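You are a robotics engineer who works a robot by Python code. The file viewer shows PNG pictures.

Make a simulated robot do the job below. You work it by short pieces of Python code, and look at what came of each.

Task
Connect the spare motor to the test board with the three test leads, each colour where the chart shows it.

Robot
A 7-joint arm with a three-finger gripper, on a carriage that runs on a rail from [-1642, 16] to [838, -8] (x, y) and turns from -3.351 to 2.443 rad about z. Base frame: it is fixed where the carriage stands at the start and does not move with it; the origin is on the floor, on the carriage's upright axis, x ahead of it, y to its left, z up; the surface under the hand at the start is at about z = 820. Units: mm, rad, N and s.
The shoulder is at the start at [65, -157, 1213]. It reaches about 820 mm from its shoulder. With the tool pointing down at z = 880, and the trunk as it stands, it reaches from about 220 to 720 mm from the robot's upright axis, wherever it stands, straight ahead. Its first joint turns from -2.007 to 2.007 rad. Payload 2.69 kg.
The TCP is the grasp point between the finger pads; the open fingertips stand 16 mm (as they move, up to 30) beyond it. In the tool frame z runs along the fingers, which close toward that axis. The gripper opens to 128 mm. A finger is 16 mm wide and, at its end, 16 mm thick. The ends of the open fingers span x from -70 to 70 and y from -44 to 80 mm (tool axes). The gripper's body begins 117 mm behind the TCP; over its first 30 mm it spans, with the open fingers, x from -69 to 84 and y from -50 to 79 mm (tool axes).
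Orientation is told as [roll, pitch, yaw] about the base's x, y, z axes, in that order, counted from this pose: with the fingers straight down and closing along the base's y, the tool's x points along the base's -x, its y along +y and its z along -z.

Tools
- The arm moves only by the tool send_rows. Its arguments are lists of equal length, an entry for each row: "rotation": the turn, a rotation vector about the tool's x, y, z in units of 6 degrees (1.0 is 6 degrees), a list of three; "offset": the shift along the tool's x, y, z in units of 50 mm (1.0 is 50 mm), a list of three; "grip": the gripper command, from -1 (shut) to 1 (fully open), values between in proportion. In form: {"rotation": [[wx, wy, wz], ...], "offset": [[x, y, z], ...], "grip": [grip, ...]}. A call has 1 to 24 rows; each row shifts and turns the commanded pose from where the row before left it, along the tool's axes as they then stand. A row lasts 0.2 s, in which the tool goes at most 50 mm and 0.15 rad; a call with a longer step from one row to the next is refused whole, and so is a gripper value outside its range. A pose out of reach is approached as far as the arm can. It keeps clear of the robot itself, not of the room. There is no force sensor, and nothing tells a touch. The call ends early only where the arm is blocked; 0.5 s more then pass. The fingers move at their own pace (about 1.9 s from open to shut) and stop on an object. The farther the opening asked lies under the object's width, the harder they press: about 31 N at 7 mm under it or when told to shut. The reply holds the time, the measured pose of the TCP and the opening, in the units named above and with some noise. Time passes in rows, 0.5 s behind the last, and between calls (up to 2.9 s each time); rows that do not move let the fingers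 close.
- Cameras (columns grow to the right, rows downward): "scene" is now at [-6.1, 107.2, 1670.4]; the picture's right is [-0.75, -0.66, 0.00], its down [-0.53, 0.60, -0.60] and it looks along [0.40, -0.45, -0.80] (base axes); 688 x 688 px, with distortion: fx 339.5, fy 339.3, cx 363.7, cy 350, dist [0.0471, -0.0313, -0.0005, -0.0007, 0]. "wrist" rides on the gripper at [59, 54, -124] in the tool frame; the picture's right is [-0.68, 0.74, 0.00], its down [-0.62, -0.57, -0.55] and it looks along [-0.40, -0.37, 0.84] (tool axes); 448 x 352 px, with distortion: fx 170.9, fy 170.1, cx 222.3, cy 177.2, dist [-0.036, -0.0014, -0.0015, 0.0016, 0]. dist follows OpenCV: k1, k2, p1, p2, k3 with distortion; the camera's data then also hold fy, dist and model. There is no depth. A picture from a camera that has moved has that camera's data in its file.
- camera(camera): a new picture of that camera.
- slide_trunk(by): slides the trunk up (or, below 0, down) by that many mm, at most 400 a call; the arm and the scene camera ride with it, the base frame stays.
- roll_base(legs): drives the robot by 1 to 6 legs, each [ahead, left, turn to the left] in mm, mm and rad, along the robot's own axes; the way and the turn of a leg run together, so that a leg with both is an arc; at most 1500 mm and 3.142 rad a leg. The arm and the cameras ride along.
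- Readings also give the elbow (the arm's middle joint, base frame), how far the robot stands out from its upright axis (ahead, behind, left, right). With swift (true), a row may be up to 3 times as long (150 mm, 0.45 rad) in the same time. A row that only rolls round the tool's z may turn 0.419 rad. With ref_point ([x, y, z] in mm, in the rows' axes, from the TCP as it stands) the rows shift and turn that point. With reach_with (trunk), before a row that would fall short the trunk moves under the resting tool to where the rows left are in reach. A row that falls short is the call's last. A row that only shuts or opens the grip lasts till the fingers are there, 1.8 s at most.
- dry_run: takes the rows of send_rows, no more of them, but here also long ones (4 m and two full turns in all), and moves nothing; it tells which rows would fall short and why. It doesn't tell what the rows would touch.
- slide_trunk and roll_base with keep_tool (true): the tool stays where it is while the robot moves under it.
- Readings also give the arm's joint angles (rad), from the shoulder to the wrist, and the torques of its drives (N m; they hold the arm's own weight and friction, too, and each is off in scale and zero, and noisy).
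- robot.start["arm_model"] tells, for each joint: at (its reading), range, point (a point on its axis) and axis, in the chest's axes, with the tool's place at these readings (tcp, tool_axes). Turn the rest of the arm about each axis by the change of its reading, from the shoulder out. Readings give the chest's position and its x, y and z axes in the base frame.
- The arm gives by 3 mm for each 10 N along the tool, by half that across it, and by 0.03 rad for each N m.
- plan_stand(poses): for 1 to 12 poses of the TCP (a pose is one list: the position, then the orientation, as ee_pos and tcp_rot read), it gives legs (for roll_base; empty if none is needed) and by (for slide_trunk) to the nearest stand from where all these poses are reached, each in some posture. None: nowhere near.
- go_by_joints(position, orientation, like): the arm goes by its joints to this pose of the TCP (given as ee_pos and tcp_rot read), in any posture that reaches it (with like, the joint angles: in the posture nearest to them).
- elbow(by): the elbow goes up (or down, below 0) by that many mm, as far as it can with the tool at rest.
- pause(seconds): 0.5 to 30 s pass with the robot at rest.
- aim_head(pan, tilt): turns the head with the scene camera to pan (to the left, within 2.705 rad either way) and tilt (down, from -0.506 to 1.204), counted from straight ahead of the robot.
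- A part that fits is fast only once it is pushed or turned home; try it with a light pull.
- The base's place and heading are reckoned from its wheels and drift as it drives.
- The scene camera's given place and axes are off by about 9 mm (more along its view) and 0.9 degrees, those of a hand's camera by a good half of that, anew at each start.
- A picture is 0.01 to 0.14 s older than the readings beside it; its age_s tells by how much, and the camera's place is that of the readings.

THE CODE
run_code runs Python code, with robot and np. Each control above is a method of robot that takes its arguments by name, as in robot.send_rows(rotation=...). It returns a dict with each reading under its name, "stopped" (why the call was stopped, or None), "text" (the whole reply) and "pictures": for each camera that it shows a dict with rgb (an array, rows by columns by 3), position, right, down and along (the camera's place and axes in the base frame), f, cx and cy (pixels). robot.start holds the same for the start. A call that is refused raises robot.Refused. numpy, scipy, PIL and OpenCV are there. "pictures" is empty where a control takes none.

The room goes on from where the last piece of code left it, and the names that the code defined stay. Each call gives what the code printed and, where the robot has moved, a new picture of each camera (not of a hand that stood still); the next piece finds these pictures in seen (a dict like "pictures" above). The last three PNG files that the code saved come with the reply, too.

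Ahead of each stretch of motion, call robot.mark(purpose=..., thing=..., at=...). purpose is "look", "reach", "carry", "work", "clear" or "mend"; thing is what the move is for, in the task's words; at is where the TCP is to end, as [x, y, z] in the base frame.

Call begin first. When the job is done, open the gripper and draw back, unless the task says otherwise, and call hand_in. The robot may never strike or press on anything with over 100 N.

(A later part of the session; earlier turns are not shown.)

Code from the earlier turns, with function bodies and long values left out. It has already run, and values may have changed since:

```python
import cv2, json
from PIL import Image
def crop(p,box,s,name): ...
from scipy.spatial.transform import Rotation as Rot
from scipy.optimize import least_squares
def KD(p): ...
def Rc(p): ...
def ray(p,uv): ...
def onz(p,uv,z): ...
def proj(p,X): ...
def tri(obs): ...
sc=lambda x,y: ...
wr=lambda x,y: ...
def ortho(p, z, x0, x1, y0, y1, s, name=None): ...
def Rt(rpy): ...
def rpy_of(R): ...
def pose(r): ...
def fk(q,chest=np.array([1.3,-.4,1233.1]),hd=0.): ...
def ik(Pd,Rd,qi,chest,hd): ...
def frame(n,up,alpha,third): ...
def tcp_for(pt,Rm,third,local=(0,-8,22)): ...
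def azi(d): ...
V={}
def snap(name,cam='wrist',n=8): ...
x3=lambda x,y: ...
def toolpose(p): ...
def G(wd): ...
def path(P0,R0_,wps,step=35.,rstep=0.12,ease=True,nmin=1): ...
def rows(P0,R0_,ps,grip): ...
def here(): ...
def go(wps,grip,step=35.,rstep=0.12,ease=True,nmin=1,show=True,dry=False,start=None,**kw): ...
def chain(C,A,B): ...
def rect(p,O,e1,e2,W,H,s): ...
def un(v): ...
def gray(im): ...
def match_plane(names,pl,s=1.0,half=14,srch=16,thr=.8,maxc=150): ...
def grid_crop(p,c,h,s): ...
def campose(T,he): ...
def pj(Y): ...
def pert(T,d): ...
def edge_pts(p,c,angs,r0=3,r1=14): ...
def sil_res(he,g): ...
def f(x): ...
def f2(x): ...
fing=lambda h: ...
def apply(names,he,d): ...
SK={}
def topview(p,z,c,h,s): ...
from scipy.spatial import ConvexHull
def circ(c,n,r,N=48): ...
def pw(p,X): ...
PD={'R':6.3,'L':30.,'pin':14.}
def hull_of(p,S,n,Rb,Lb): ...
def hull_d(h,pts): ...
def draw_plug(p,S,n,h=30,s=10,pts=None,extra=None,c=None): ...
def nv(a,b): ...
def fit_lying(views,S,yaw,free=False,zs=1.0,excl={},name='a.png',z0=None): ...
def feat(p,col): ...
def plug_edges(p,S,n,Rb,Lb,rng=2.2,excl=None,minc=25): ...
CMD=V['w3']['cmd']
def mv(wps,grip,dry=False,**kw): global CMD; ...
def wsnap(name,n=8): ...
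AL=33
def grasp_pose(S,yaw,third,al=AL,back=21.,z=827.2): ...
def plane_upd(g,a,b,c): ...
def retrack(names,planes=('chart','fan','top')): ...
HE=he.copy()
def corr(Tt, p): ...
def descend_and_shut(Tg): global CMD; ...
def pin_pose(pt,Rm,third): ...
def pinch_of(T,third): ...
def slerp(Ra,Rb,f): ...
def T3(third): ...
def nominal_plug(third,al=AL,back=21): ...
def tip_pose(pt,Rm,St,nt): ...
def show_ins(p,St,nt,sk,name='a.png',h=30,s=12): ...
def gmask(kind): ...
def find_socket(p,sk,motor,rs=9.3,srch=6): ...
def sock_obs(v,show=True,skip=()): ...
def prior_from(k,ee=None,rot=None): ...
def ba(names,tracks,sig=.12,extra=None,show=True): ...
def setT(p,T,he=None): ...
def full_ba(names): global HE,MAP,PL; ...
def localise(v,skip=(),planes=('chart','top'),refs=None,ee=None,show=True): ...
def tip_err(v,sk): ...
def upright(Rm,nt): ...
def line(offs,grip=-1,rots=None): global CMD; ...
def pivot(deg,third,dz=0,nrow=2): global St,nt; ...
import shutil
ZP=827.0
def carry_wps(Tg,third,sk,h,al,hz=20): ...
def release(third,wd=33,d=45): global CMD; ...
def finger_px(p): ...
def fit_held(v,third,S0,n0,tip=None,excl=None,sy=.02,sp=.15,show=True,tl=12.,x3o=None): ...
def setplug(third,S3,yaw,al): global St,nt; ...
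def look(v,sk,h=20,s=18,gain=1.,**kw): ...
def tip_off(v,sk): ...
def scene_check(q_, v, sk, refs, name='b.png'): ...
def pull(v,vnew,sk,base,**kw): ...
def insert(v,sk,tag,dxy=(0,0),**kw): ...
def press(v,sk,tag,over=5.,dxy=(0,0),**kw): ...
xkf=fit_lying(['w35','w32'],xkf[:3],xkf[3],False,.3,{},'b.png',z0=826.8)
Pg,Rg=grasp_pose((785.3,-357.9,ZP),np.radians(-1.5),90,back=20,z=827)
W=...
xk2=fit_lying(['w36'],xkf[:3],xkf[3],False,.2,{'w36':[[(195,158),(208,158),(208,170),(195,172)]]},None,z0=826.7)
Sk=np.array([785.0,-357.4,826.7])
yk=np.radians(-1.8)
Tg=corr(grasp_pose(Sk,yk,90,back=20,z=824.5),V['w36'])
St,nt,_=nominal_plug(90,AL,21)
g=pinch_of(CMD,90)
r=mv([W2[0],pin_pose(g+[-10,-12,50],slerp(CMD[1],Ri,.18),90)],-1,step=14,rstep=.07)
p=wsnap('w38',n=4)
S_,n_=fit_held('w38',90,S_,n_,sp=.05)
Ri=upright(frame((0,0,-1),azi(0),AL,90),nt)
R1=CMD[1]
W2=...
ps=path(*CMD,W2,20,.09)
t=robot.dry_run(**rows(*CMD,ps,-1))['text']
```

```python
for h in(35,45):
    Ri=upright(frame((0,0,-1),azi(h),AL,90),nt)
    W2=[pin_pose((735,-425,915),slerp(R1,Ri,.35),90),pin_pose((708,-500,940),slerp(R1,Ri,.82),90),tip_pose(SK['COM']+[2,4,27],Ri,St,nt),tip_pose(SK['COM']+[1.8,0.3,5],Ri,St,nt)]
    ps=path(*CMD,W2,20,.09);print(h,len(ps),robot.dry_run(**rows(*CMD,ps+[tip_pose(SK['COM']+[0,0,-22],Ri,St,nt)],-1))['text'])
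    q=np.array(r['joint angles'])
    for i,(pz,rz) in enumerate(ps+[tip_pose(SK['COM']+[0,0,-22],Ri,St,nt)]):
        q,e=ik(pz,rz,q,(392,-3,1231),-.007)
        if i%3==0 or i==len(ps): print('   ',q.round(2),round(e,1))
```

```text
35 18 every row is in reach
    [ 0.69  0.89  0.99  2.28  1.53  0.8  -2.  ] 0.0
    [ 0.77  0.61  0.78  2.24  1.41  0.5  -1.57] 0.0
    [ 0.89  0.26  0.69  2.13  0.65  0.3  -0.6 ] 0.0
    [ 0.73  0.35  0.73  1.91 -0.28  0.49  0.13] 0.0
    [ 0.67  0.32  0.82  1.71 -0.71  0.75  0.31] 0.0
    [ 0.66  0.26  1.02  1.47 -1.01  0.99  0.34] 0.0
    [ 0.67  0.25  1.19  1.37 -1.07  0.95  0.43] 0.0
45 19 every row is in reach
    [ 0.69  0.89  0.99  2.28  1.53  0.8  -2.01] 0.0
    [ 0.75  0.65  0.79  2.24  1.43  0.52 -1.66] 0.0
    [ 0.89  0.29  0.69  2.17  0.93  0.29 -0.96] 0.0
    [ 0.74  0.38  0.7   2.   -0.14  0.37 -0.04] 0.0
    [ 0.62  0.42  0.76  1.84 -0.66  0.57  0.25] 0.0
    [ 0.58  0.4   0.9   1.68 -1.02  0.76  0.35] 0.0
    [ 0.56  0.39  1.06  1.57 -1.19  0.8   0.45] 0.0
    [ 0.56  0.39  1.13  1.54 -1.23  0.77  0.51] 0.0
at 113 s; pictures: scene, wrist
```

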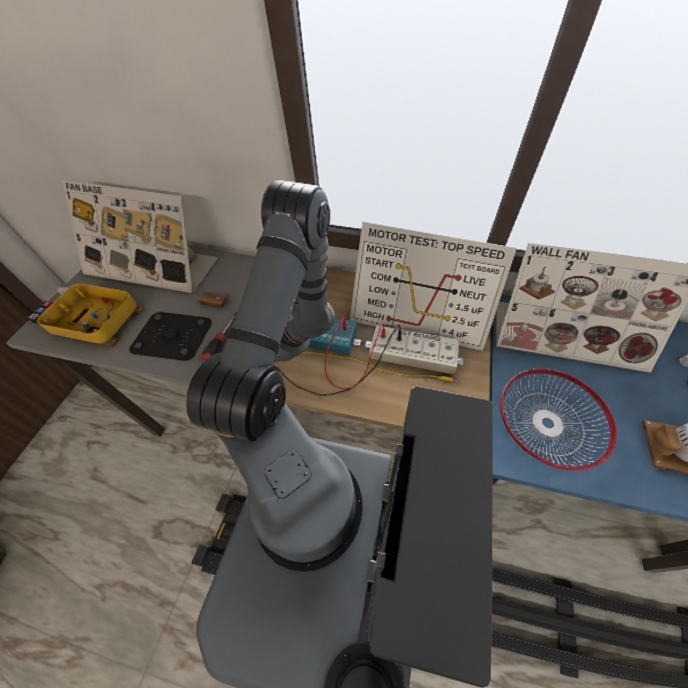

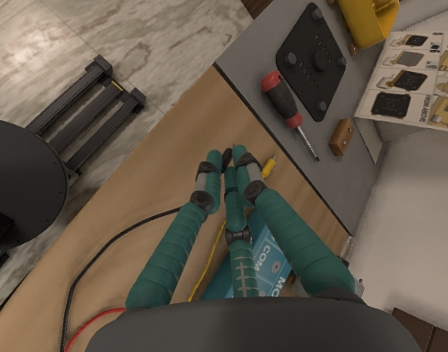

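```python
Ri=upright(frame((0,0,-1),azi(35),AL,90),nt)
W2=[pin_pose((735,-425,915),slerp(R1,Ri,.35),90),pin_pose((708,-500,940),slerp(R1,Ri,.82),90),tip_pose(SK['COM']+[2,4,27],Ri,St,nt),tip_pose(SK['COM']+[1.8,0.3,5],Ri,St,nt)]
robot.mark(purpose='carry',thing='black test lead plug to the motor COM socket',at=W2[-1][0].tolist())
r=mv(W2,-1,step=20,rstep=.09)
SKIPM=('LIVE','NEUT','1.5','2.5','4','HIGH')
REFS={'chart':['w1','w14'],'top':['w19','w24'],'fan':['w3']}
p=look('w39','COM',skip=SKIPM+('START',),gain=1.4);S_,n_=fit_held('w39',90,St,nt,sp=.05);crop(p,(0,0,448,352),3,'b.png')
print(find_socket(p,SK['START'],True,rs=9.45),SK['START'],find_socket(p,SK['COM'],True,rs=9.45),SK['COM'])
```

```text
rows 18 stopped None t 116.8 ee [711.9, -529.0, 917.8] w 14.6
 cam-tcp [ 710.37  -528.925  917.872] err [-3.447  1.232 -1.188] rot err deg [0.081 0.029 0.126]
 q [0.728, 0.166, 1.112, 1.436, -1.061, 0.977, 0.414] tau [0.27, -0.47, -15.04, -3.86, -0.56, 0.49, 0.02] chest [391.3, -3.1, 1231.5]
w39 sockets 3 pts 88 res [0.09 0.08 0.14] 0.1 d [-0.41  0.54 -0.61  3.25  0.7   1.65] vs cmd [-2.48  1.52 -1.51]
tip - socket [-0.756  2.012  3.471] axis [-0.002  0.004 -1.   ]
w39 S3 [-1.19  2.44 44.82] yaw,alpha [-2.4 32.2] e 0.28 back 21.0 off [-0.3 -1.1  0.7] tip3 [-1.77  9.9  56.65] n 23
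(array([276.043, 148.804]), array([ 742.238, -543.468,  860.871]), np.float64(9.505388814057728), 47) [ 741.18  -542.771  860.871] (array([235.882, 142.727]), array([ 694.055, -542.916,  860.871]), np.float64(9.53617149612313), 23) [ 693.867 -542.977  860.871]
at 118 s; pictures: scene, wrist, a.png, b.png
```

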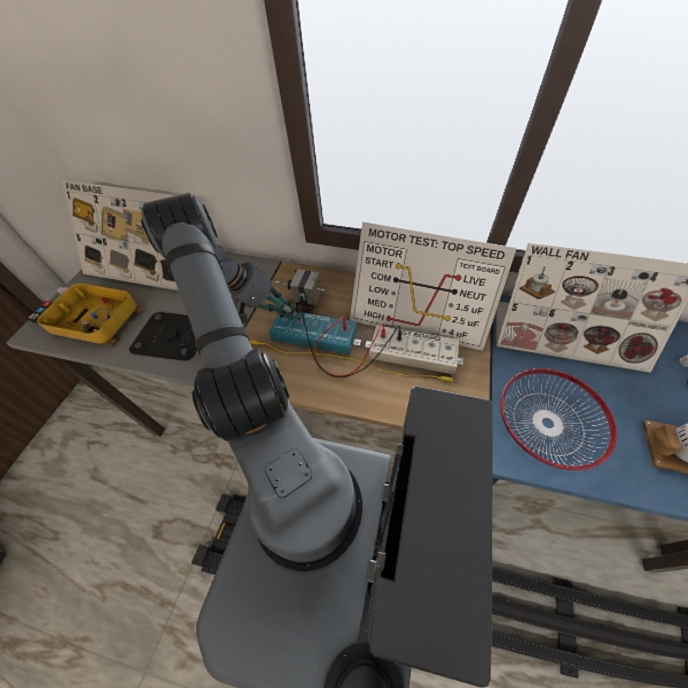

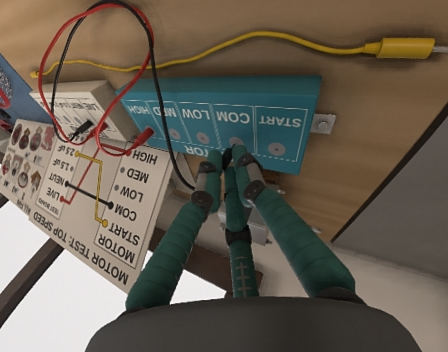

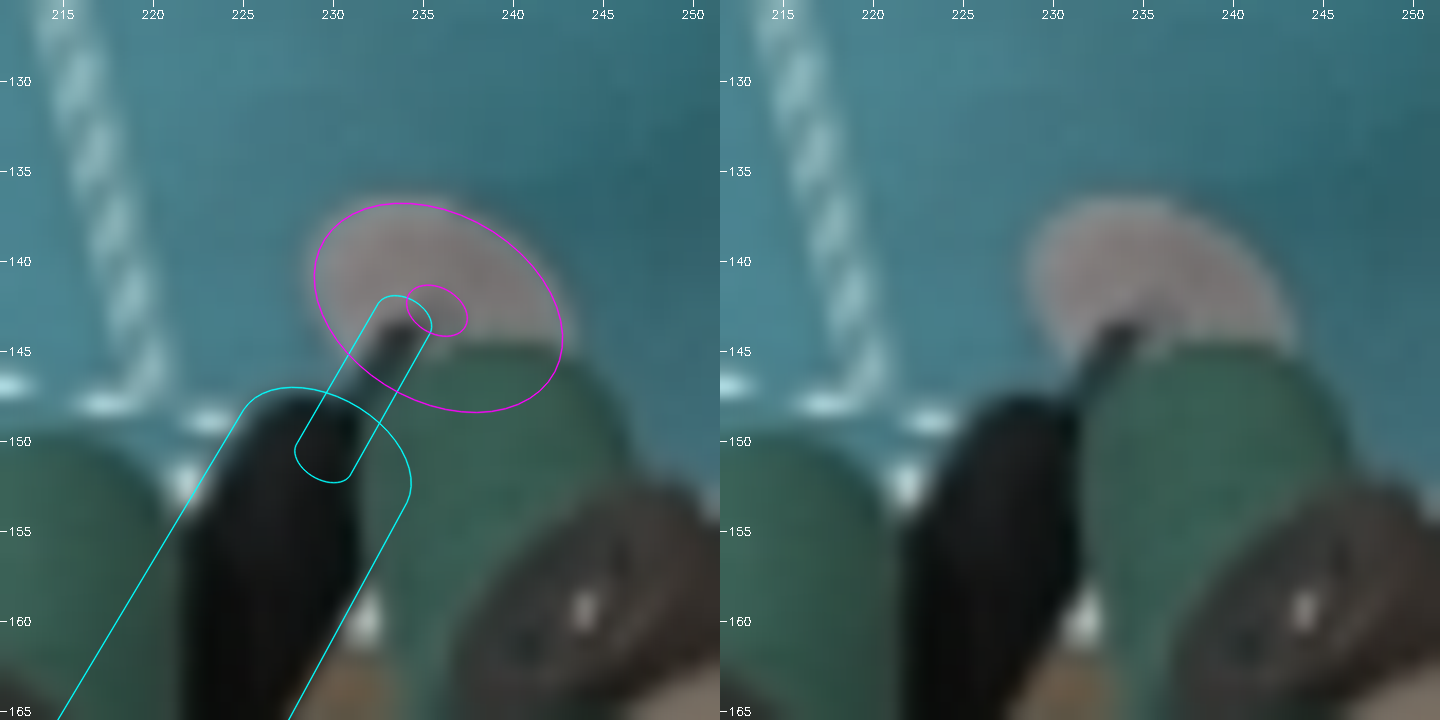

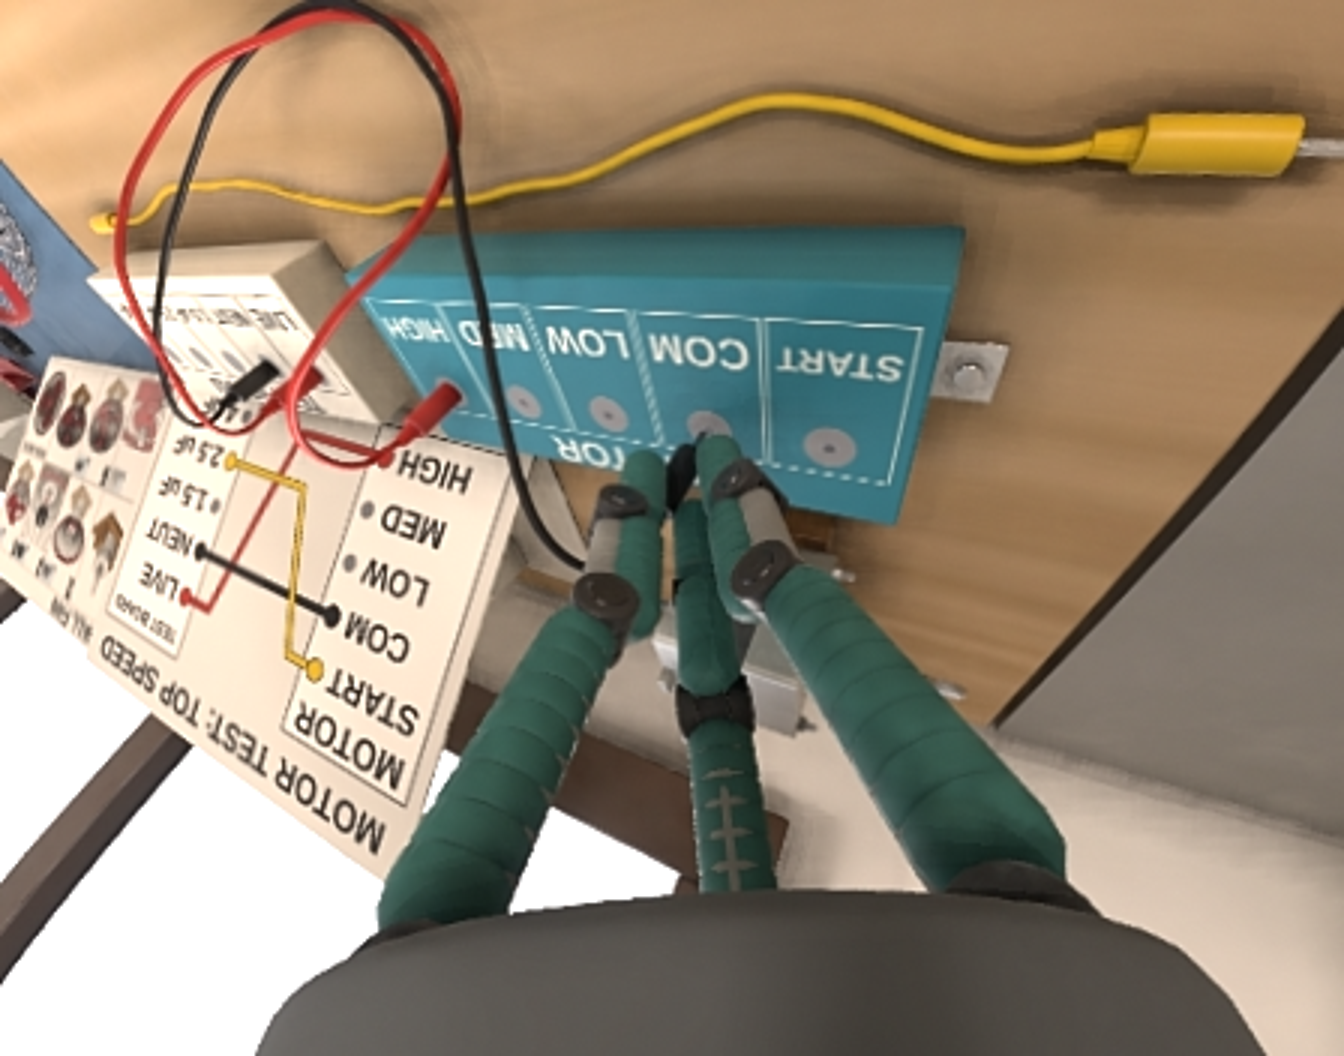

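```python
SK['START'][:2]=(742.1,-543.45);SK['COM'][:2]=(693.95,-542.95)
setplug(90,(-1.,2.35,45.0),-1.9,32.2);tip_err('w39',SK['COM'])
base,e2=insert('w39','COM','w40',dxy=.4*azi(35)[:2],skip=SKIPM,gain=1.4)
```

```text
tip - socket [-0.684  1.704  3.354] axis [ 0.002 -0.004 -1.   ]
stopped None t 118.9 ee-cmd [-2.628  1.131 -1.606] cam-cmd [-4.281  0.846 -0.363] w 14.6 tau [0.99, -0.07, -14.33, -4.1, -0.6, 0.02, 0.02]
w40 sockets 3 pts 85 res [0.25 0.   0.03] 0.09 d [-0.52  0.14 -0.15  2.57  1.13  1.76] vs cmd [-3.19  0.89 -0.92]
tip - socket [-0.476 -0.297 -3.901] axis [ 0.    -0.002 -1.   ]
at 120 s; pictures: scene, wrist, a.png
```

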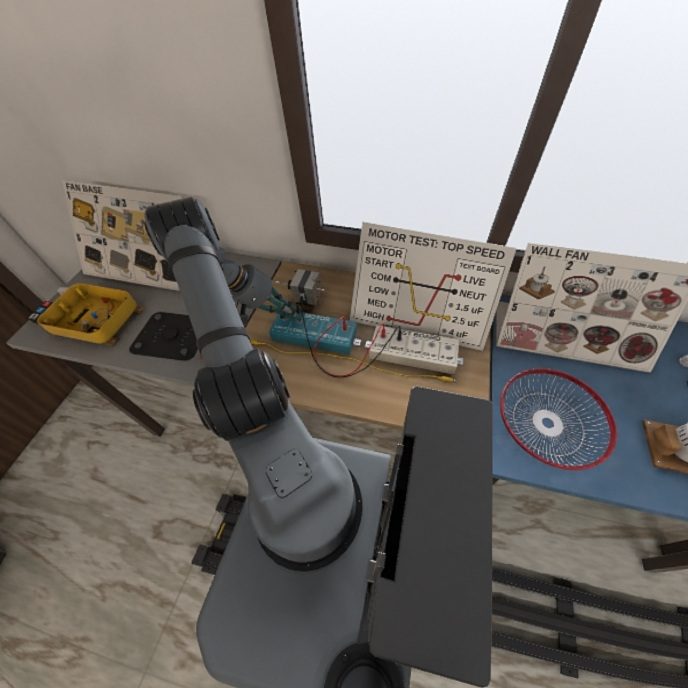

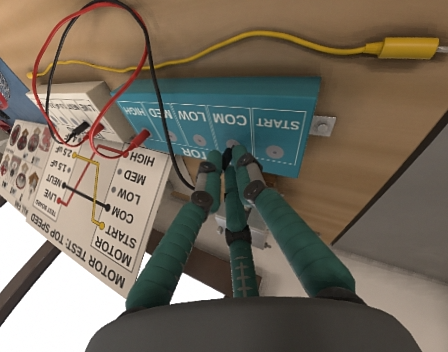

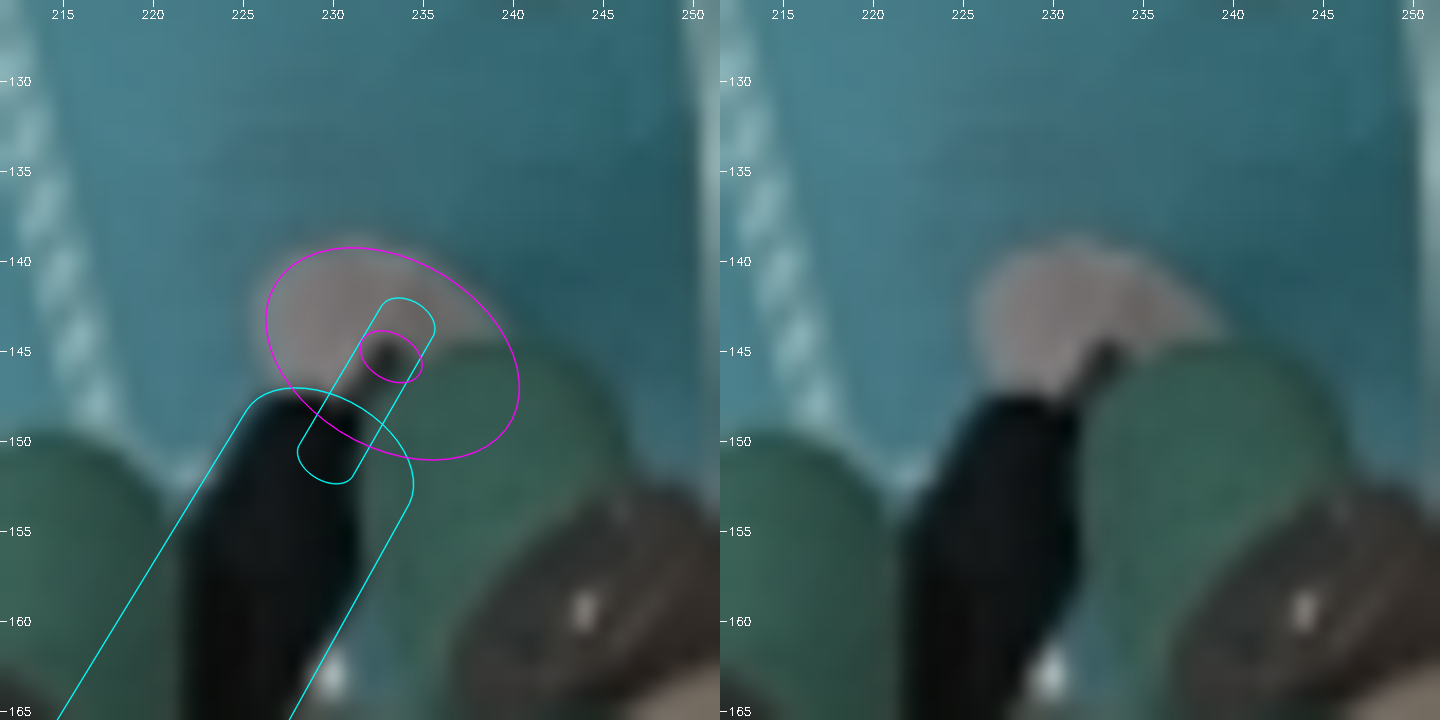

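```python
p=press('w40','COM','w41',skip=SKIPM,gain=1.4);shutil.copy('a.png','b.png')
if tip_off('w41','COM')[2]<-12.5: p=pull('w41','w42','COM',-1.3,skip=SKIPM,gain=1.4)
```

```text
stopped None t 122.9 ee-cmd [-2.628  0.931  2.693] cam-cmd [-3.175 -0.13   3.664] w 14.6 tau [-0.79, -0.59, -10.38, -2.88, 0.31, -1.07, 0.03]
w41 sockets 3 pts 86 res [0.05 0.02 0.03] 0.11 d [-0.29  0.49  1.44  0.18  1.88  1.02] vs cmd [-2.5   0.84  3.88]
tip - socket [ -0.154  -0.85  -13.748] axis [-0.007 -0.012 -1.   ]
stopped None t 124.5 ee-cmd [-2.528  0.631 -4.192] cam-cmd [-2.988  0.362 -2.185] w 14.8 tau [0.85, 0.15, -17.71, -5.02, -1.41, 0.19, 0.02]
w42 sockets 2 pts 83 res [0.03 0.04] 0.11 d [-0.48 -0.06 -0.38  4.97 -0.73 -0.14] vs cmd [-2.6   0.31 -2.84]
tip - socket [  0.284  -0.659 -13.645] axis [ 0.004  0.002 -1.   ]
tool rose by [0.44 0.19 0.1 ]
at 125 s; pictures: scene, wrist, b.png, a.png
```

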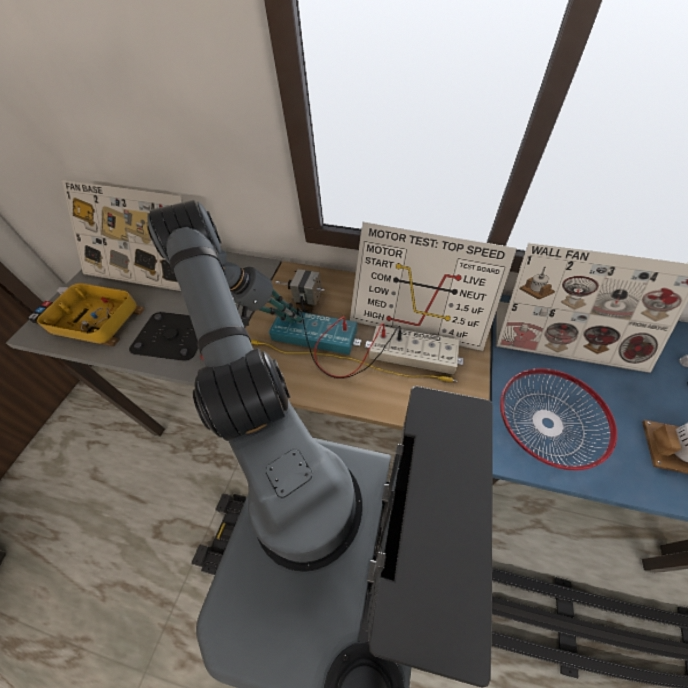

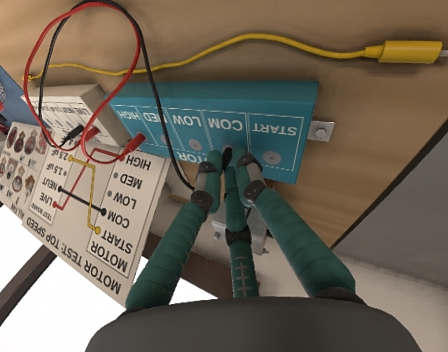

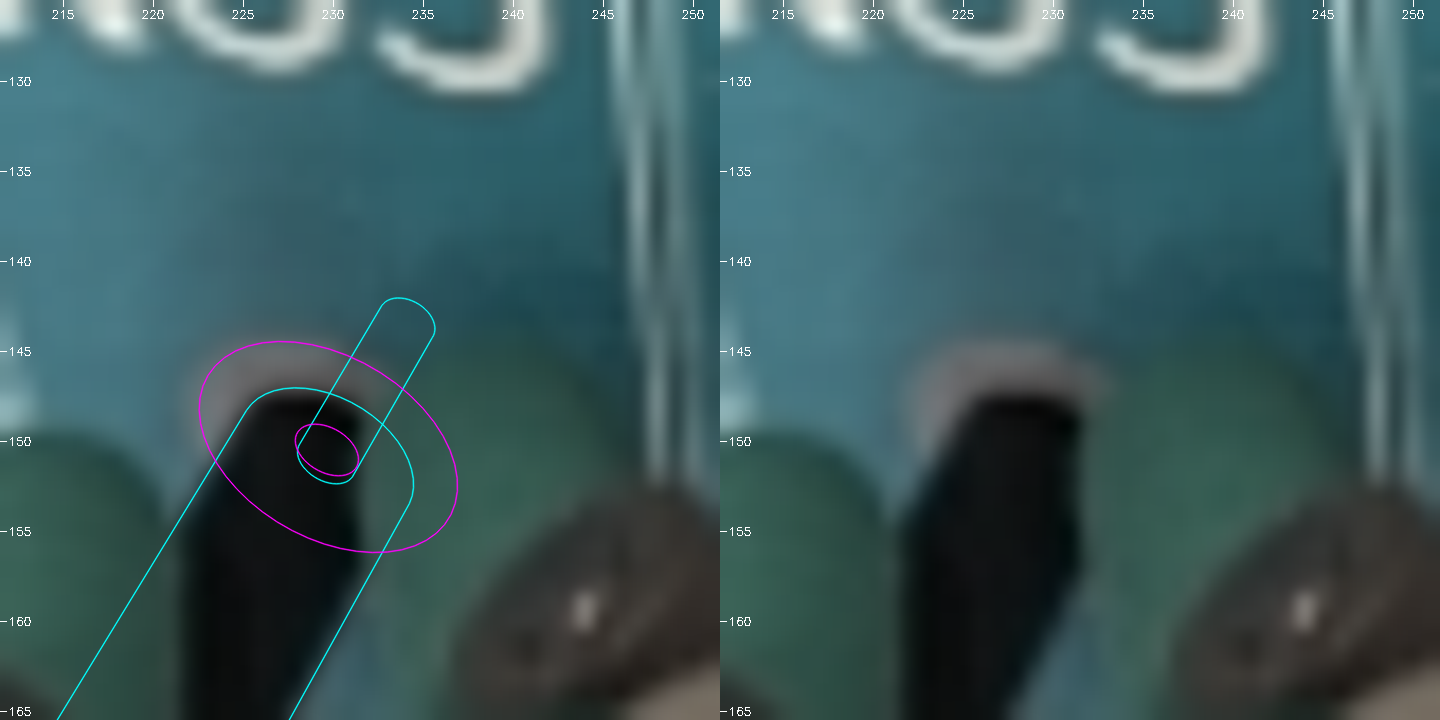

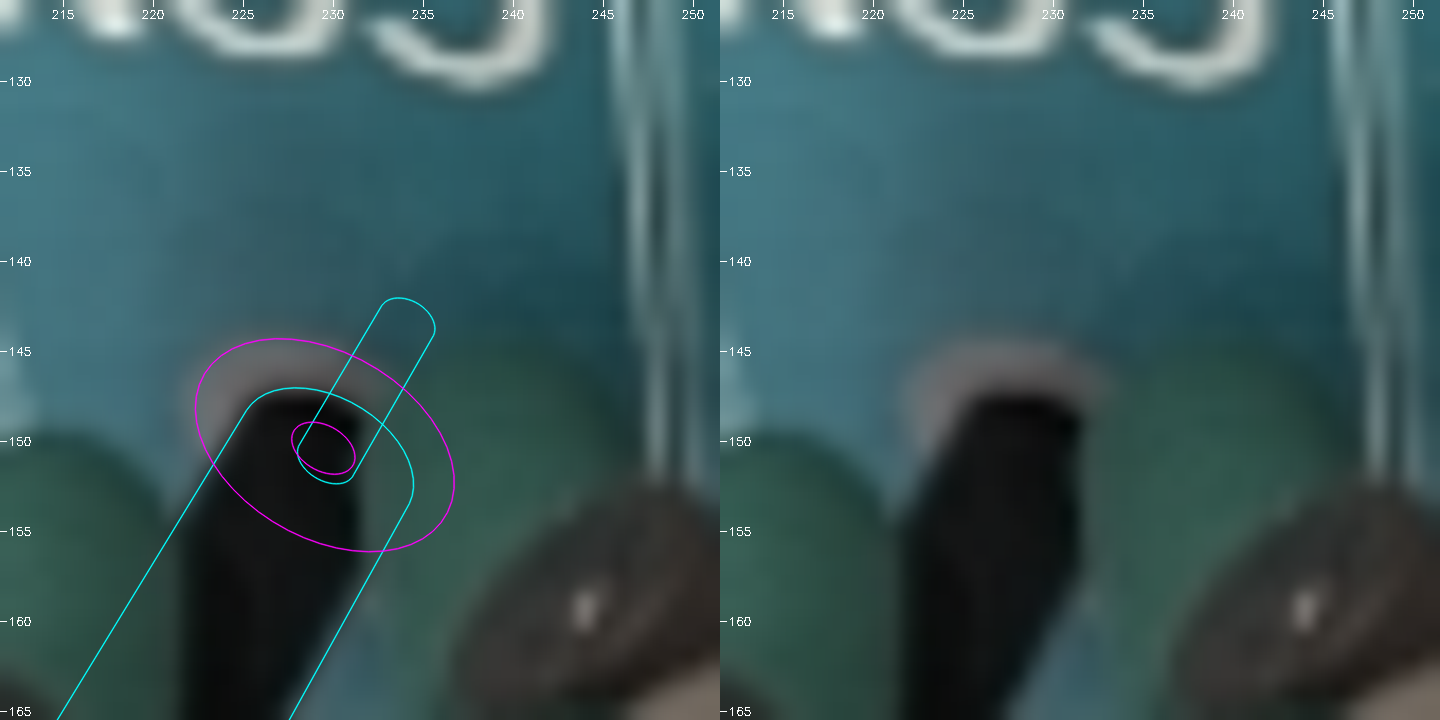

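```python
Image.fromarray(np.hstack([grid_crop(V['w35'],(228,195),55,7),grid_crop(V['w29'],(228,195),55,7)])).save('a.png')
ims=[ortho(V['w35'],860.9,190,480,-590,-440,4),ortho(V['w42'],860.9,560,850,-590,-440,4)]
for im,x1 in zip(ims,(480,850)):
    for x in range(x1-290,x1,10):
        if x%20==0: cv2.putText(im,str(x),(int((x1-x)*4)-12,20),0,.4,(255,255,0),1);cv2.line(im,(int((x1-x)*4),0),(int((x1-x)*4),8),(255,255,0),1)
    for y in range(-580,-440,10): cv2.putText(im,str(y),(10,(y+590)*4+4),0,.4,(255,255,0),1);cv2.line(im,(0,(y+590)*4),(8,(y+590)*4),(255,255,0),1)
Image.fromarray(np.vstack(ims)).save('b.png')
def feat(p,col):
    im=p['f32'];s_=im.sum(2)+30
    if col=='r': return ((im[...,0]-im[...,1])/s_*400)[...,None]
    if col=='y': return ((im[...,1]-im[...,2])/(s_+120)*900)[...,None]
    return im
COL='y';xyf=fit_lying(['w39','w42'],(835,-462,826.7),0.,False,.3,{},'c.png',z0=826.7)
xy=fit_lying(['w1','w2','w28'],(216,-452,826.7),np.pi,False,.3,{},None,z0=826.7)
```

```text
S [ 835.56  -460.366  826.753] yaw/pitch [-3.352 -8.906] R,L [ 5.933 29.843] n [120, 132] rms px 0.201
S [ 218.038 -453.477  826.734] yaw/pitch [178.343  -2.068] R,L [ 7.473 29.194] n [45, 35, 33] rms px 0.198
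at 125 s; pictures: a.png, b.png, c.png
```

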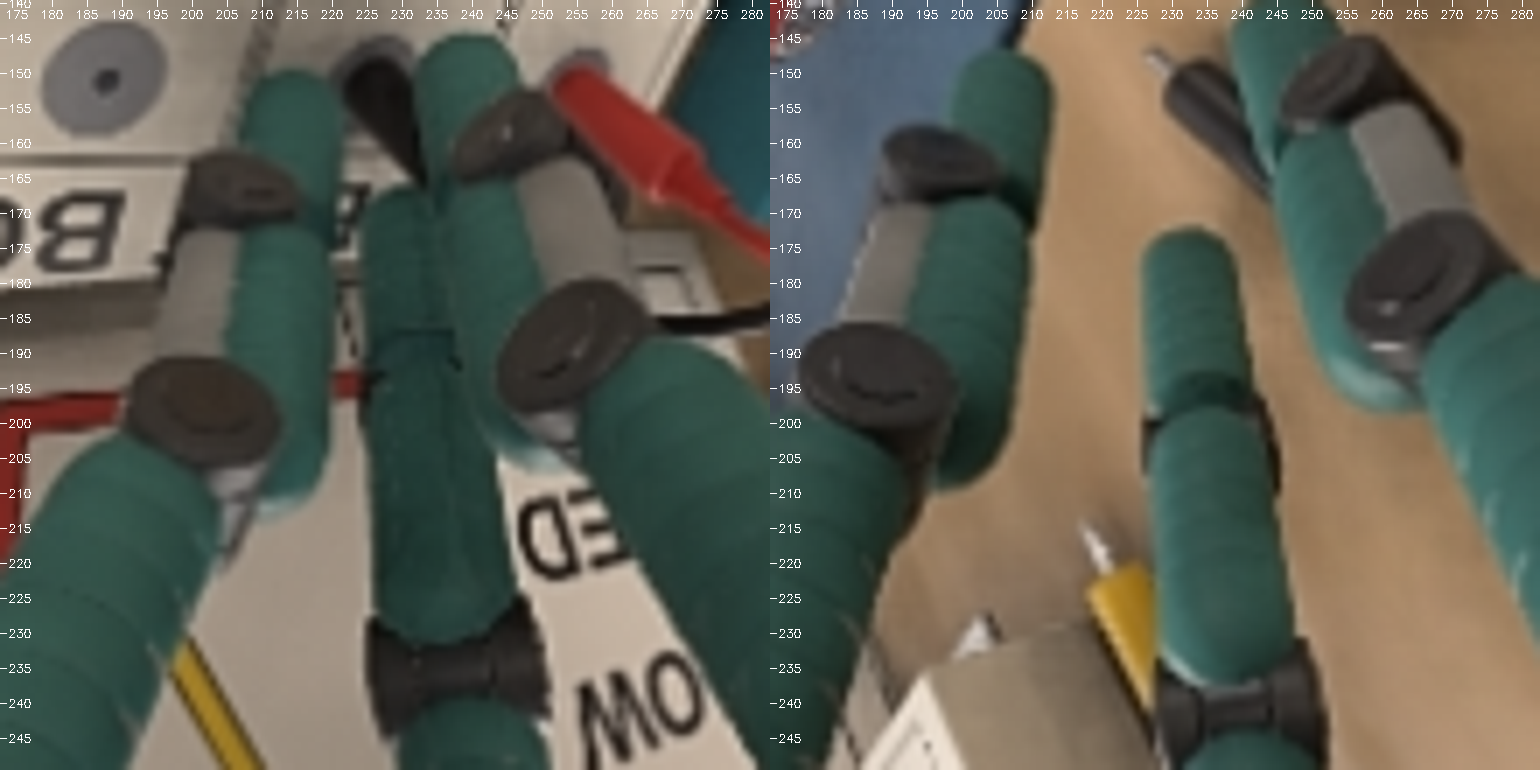

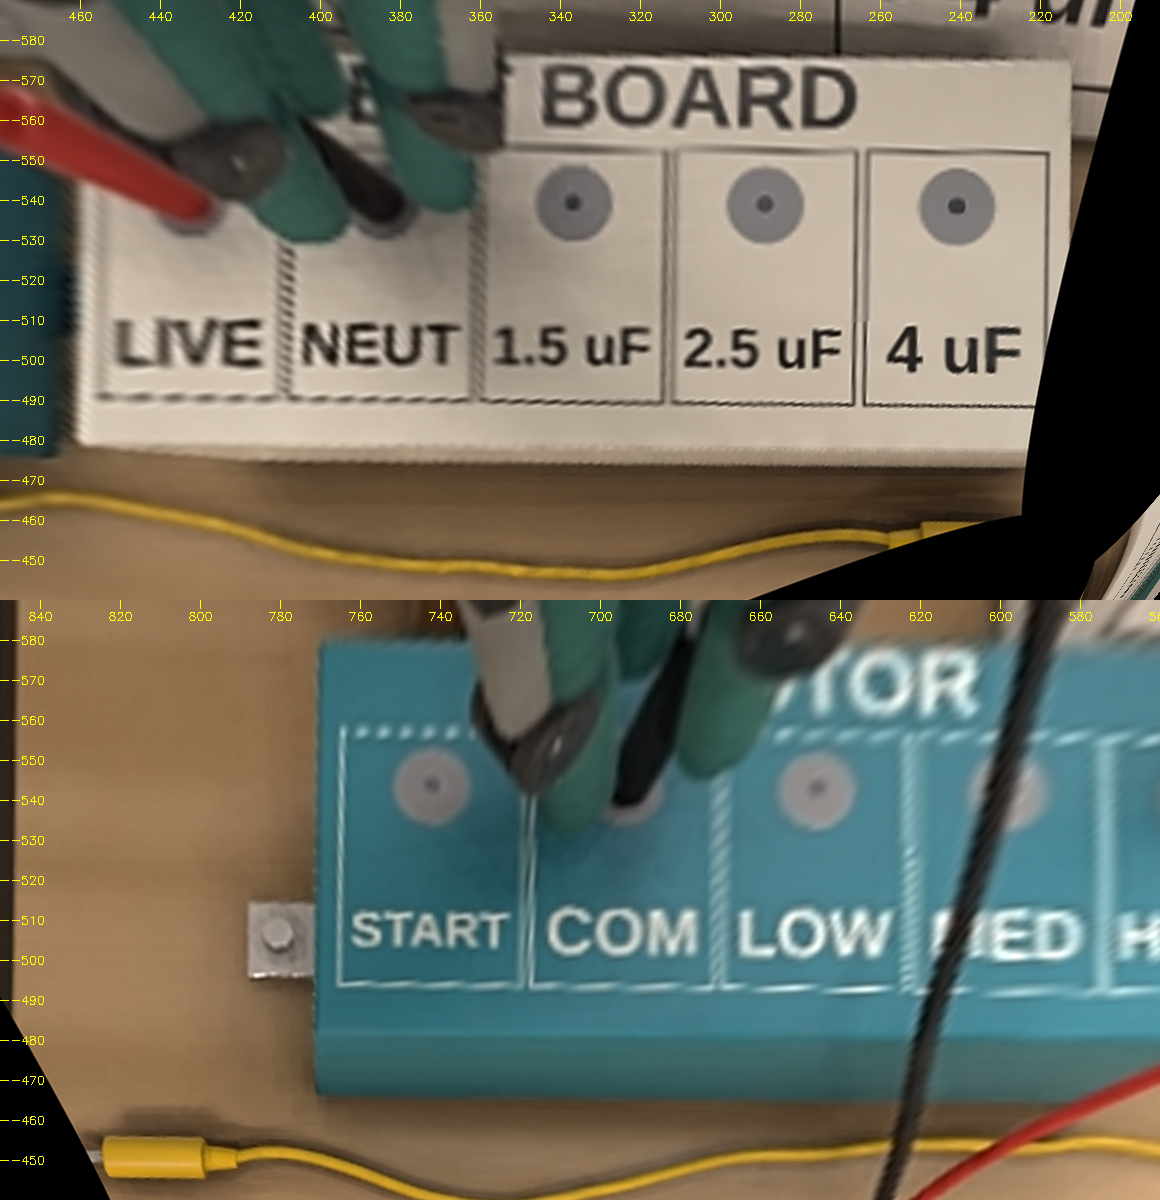

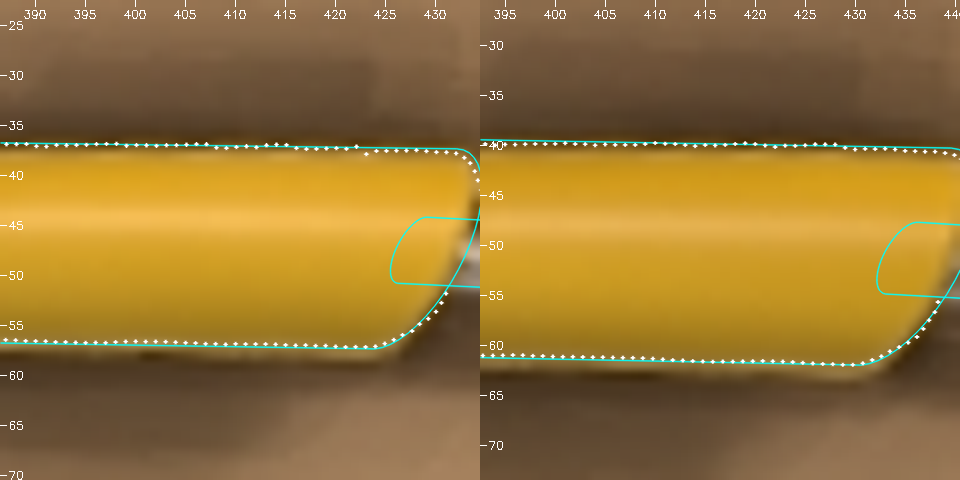

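```python
c0,Rcam=campose((np.zeros(3),np.eye(3)),HE)
def pjt(X): return pj((np.atleast_2d(X)-c0)@Rcam)
def knuckle(uL,uR):
    def f(x):
        r_,z_,hw=x
        return np.r_[pjt(azi(330)*r_+azi(60)*hw+[0,0,z_])[0]-uL,pjt(azi(90)*r_+azi(0)*hw+[0,0,z_])[0]-uR]
    s=least_squares(f,[20,0,10]);print(s.x,s.fun);return s.x
k1=knuckle((207.5,166.2),(245,159));k2=knuckle((201.6,198.6),(254.2,188.8))
k1o=knuckle((197,162.3),(253.4,151));k2o=knuckle((187.8,193.5),(264.8,179.5))
im=grid_crop(V['w35'],(228,230),110,4)
def dr(X,col=(255,255,0)):
    u=pjt(X);cv2.polylines(im,[(((u[ConvexHull(u).vertices]-[118,120]+.5)*4)*16).astype(np.int32)],True,col,1,cv2.LINE_AA,4)
for a in(90,210,330):
    e=azi(a);t=azi(a+90)
    for k,rad in((k1,7.5),(k2,8.5)):
        c=e*k[0]+[0,0,k[1]];dr(np.vstack([circ(c+t*k[2],t,rad),circ(c-t*k[2],t,rad)]))
    a_=e*k2[0]+[0,0,k2[1]];b_=e*34+[0,0,-112];dr(np.vstack([circ(a_,un(b_-a_),9),circ(b_,un(b_-a_),10)]),(255,0,255))
Image.fromarray(im).save('a.png')
```

```text
[21.521 -8.297  4.563] [ 0.031  0.156 -0.03  -0.152]
[ 22.688 -51.836   4.898] [-0.036 -0.202  0.035  0.194]
[31.077 -7.667  5.323] [ 0.025  0.122 -0.024 -0.118]
[ 32.031 -53.023   7.233] [ 0.014  0.075 -0.013 -0.071]
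at 125 s; pictures: a.png
```

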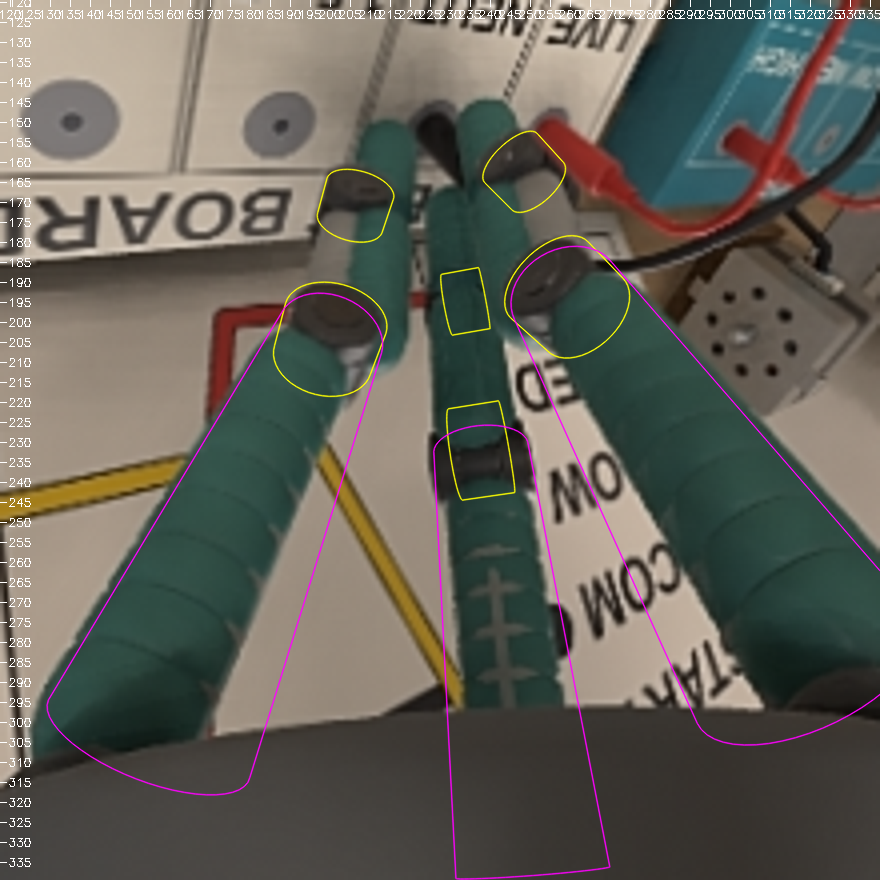

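```python
def f(x):
    r_,z_,hw=x
    return np.r_[pjt(azi(330)*r_+azi(60)*hw+[0,0,z_])[0]-(201.6,198.6),pjt(azi(90)*r_+azi(0)*hw+[0,0,z_])[0]-(254.2,188.8),(pjt(azi(210)*r_+[0,0,z_])[0]-(238,236))*.5]
s=least_squares(f,[20,-40,10]);print(s.x,s.fun);k2=s.x
def f(x):
    r_,z_=x;hw=9
    return np.r_[pjt(azi(330)*r_+azi(60)*hw+[0,0,z_])[0]-(207.5,166.2),pjt(azi(90)*r_+azi(0)*hw+[0,0,z_])[0]-(245,159)]
s=least_squares(f,[20,0]);print(s.x,s.fun);k1=np.r_[s.x,9]
def hand_pts(wd):
    dr_=(wd-16.3)/2;Ps=[]
    for a in(90,210,330):
        e=azi(a);t=azi(a+90);Z=np.array([0,0,1.])
        for z in np.arange(-50,29.5,3): Ps.append(circ(e*(16.15+dr_)+Z*z,Z,8,16))
        for k,rad in((k1,7.3),(k2,8.5)):
            for u in(-1,0,1): Ps.append(circ(e*(k[0]+dr_)+Z*k[1]+t*u*k[2],t,rad,16))
        for u in np.linspace(0,1,12):
            Ps.append(circ(e*(k1[0]+(k2[0]-k1[0])*u+dr_)+Z*(k1[1]+(k2[1]-k1[1])*u),Z,7.5,12))
            a_=e*(k2[0]+dr_)+Z*k2[1];b_=e*39+Z*-115;Ps.append(circ(a_+(b_-a_)*u,un(b_-a_),9.5,12))
    for z in np.arange(-117,-200,-10): Ps.append(circ(np.array([0,0,z]),np.array([0,0,1.]),54,32))
    return np.vstack(Ps)
def box_d(X):
    out=[]
    for cx,cy in((336.6,-527.5),(646,-530.5)):
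        Y=(X-[cx,cy,841])@Rot.from_euler('z',-.0105).as_matrix();q=np.abs(Y)-[124.5,49.3,20]
        out.append(np.linalg.norm(np.maximum(q,0),axis=1)+np.minimum(q.max(1),0))
    return np.min(out,0)
def clear(T,wd): return box_d(T[0]+hand_pts(wd)@T[1].T).min()
im=grid_crop(V['w35'],(228,230),110,4)
for u in pjt(hand_pts(16.3)[:-9*32]): cv2.circle(im,tuple(int(v) for v in (u-[118,120]+.5)*4),0,(255,255,0),-1)
Image.fromarray(im).save('a.png')
PD['R']=6.0
def fit_flat(views,S,yaw,z0=826.7):
    x=np.r_[S[:2],yaw,0.]
    for it in range(4):
        E={k:plug_edges(V[k],np.r_[x[:2],z0],nv(x[2],0),6,30,rng=3) for k in views}
        s=least_squares(lambda x:np.concatenate([(hull_d(hull_of(V[k],np.r_[x[:2],z0],nv(x[2],0),6,30)[1],E[k])+x[3])/.3 for k in views]),x,loss='soft_l1',x_scale=[1,1,.03,.3]);x=s.x
    print(x[:2],np.degrees(x[2]),x[3]);return np.r_[x[:2],z0],x[2]
COL='y';Syf,yyf=fit_flat(['w39','w42'],xyf,0.);Syn,yyn=fit_flat(['w1','w2','w28'],xy,np.pi)
for nm,S,yw,th,sg in(('far',Syf,yyf,90,-1),('near',Syn,yyn,330,1)):
    print(nm)
    for al in(33,38,43):
        row=[]
        for dy in(0,5,8,12,16,22,28):
            pt=S-20*nv(yw,0);T=grasp_pose(pt+20*nv(yw+sg*np.radians(dy),0),yw+sg*np.radians(dy),th,al=al,back=20,z=827.6);row.append((round(clear(T,23),1),round(clear(T,16.3),1)))
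        print(al,np.array(row).tolist())
```

```text
[ 23.322 -54.508   6.964] [-0.65  -0.071 -0.453  0.306  0.028 -0.39 ]
[ 22.839 -16.52 ] [-0.826  0.201 -1.001 -0.087]
[ 836.298 -460.446] -0.7751875938671045 -0.0003884371450354453
[ 219.002 -453.005] 177.65303459199006 -0.4963652204045319
far
33 [[-6.5, -4.3], [-3.0, -0.3], [-0.9, 1.7], [-0.4, 2.2], [1.1, 3.9], [5.2, 7.8], [9.8, 12.2]]
38 [[-5.5, -2.7], [-3.0, -0.2], [-0.8, 1.9], [1.2, 3.7], [1.8, 4.7], [4.8, 7.7], [9.1, 11.4]]
43 [[-2.4, -1.1], [-1.3, 0.2], [-0.8, 1.9], [1.8, 4.7], [2.9, 5.9], [4.7, 7.7], [8.3, 11.0]]
near
33 [[-11.0, -8.3], [-7.9, -5.1], [-5.9, -3.1], [-3.2, -0.5], [-0.9, 1.7], [-0.2, 2.2], [0.7, 2.9]]
38 [[-9.8, -7.7], [-8.0, -5.2], [-6.2, -3.4], [-3.5, -0.9], [-0.9, 1.7], [-0.2, 2.2], [0.7, 2.9]]
43 [[-7.8, -6.3], [-7.2, -5.0], [-6.2, -3.6], [-3.9, -1.3], [-1.3, 1.2], [-0.1, 2.2], [0.8, 2.9]]
at 125 s; pictures: a.png
```

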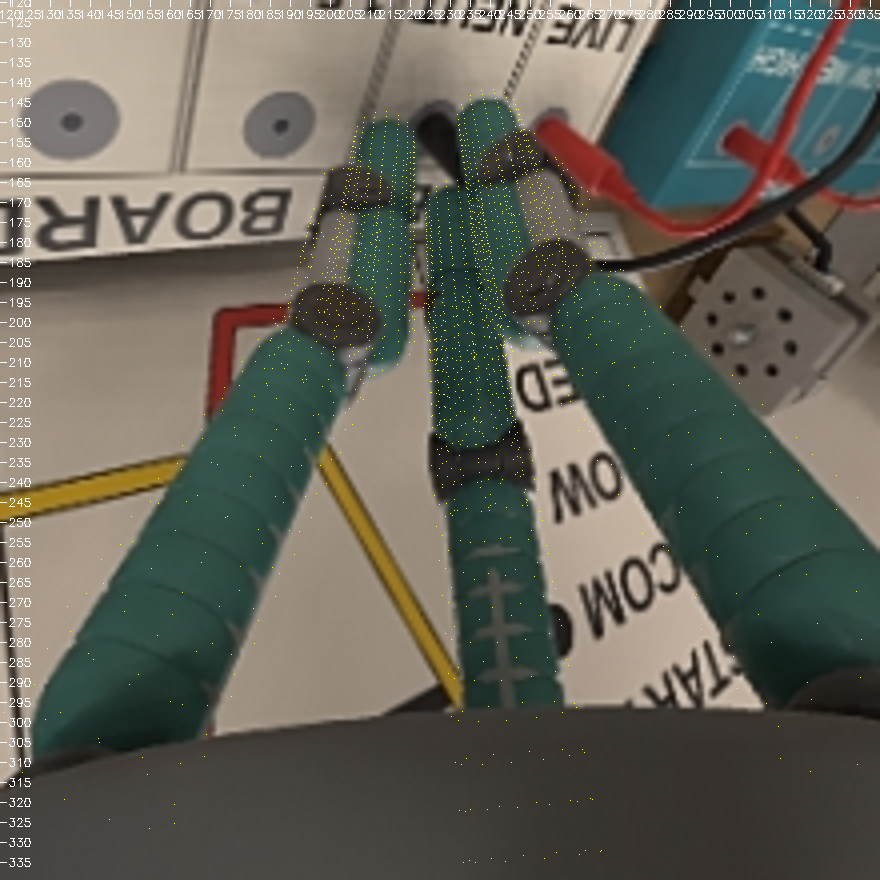

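```python
r=release(90)
yt=yyf-np.radians(20);pt=Syf-18.5*nv(yyf,0)
Pg,Rg=grasp_pose(pt+18.5*nv(yt,0),yt,90,back=18.5,z=830.5);print(Pg,clear((Pg,Rg),25))
R1=CMD[1]
W=[(np.array([770,-485,975.]),slerp(R1,Rg,.25)),(np.array([795,-450,950.]),slerp(R1,Rg,.7)),(Pg+[0,6,48],Rg),(Pg+[1,0,15],Rg)]
ps=path(*CMD,W,30,.12);print([round(clear(T,25)) for T in ps])
W2=carry_wps((Pg,Rg),90,'START',40,AL);t=robot.dry_run(**rows(*CMD,W+[(Pg,Rg)]+W2+[(W2[-1][0]-[0,0,42],W2[-1][1])],0))['text'];print(t)
robot.mark(purpose='reach',thing='yellow test lead, plug for the motor',at=Pg.tolist())
assert t.startswith('every')
r=mv(W,lambda f:G(33) if f<.5 else G(25),step=30)
p=wsnap('w43',n=4);prior_from('w43',r['ee_pos'],r['tcp_rot']);setT(p,p['prior']);print(p['T'][0]-CMD[0])
p['rgb']=np.clip(p['f32']*1.4,0,255).astype(np.uint8)
Image.fromarray(np.hstack([draw_plug(p,Syf,nv(yyf,0),h=25,s=12),grid_crop(p,pw(p,Syf-10*nv(yyf,0))[0],25,12)])).save('a.png');crop(p,(0,0,448,352),3,'b.png')
```

```text
stopped None t 127.1 ee-cmd [-2.656 -1.803 -1.317] cam-cmd [-2.865 -1.127 -0.514] w 33.3 tau [0.29, -0.65, -14.45, -4.37, -0.71, 0.44, 0.08]
[ 801.02  -453.829  851.336] 3.3267747862361565
[55, 65, 74, 81, 84, 84, 81, 78, 75, 70, 66, 61, 56, 50, 43, 35, 19, 7]
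every row is in reach
rows 18 stopped None t 131.9 ee [801.1, -454.6, 865.8] w 25.3
 cam-tcp [ 801.776 -454.882  866.221] err [-0.244 -1.053 -0.115] rot err deg [-0.042  0.073  0.072]
 q [0.222, 1.414, 1.388, 1.717, 1.524, 1.154, -1.843] tau [-0.09, 0.1, -13.14, -1.5, 0.08, 1.36, 0.04] chest [391.4, -3.0, 1232.2]
[-0.447 -0.701 -0.251]
at 132 s; pictures: scene, wrist, a.png, b.png
```

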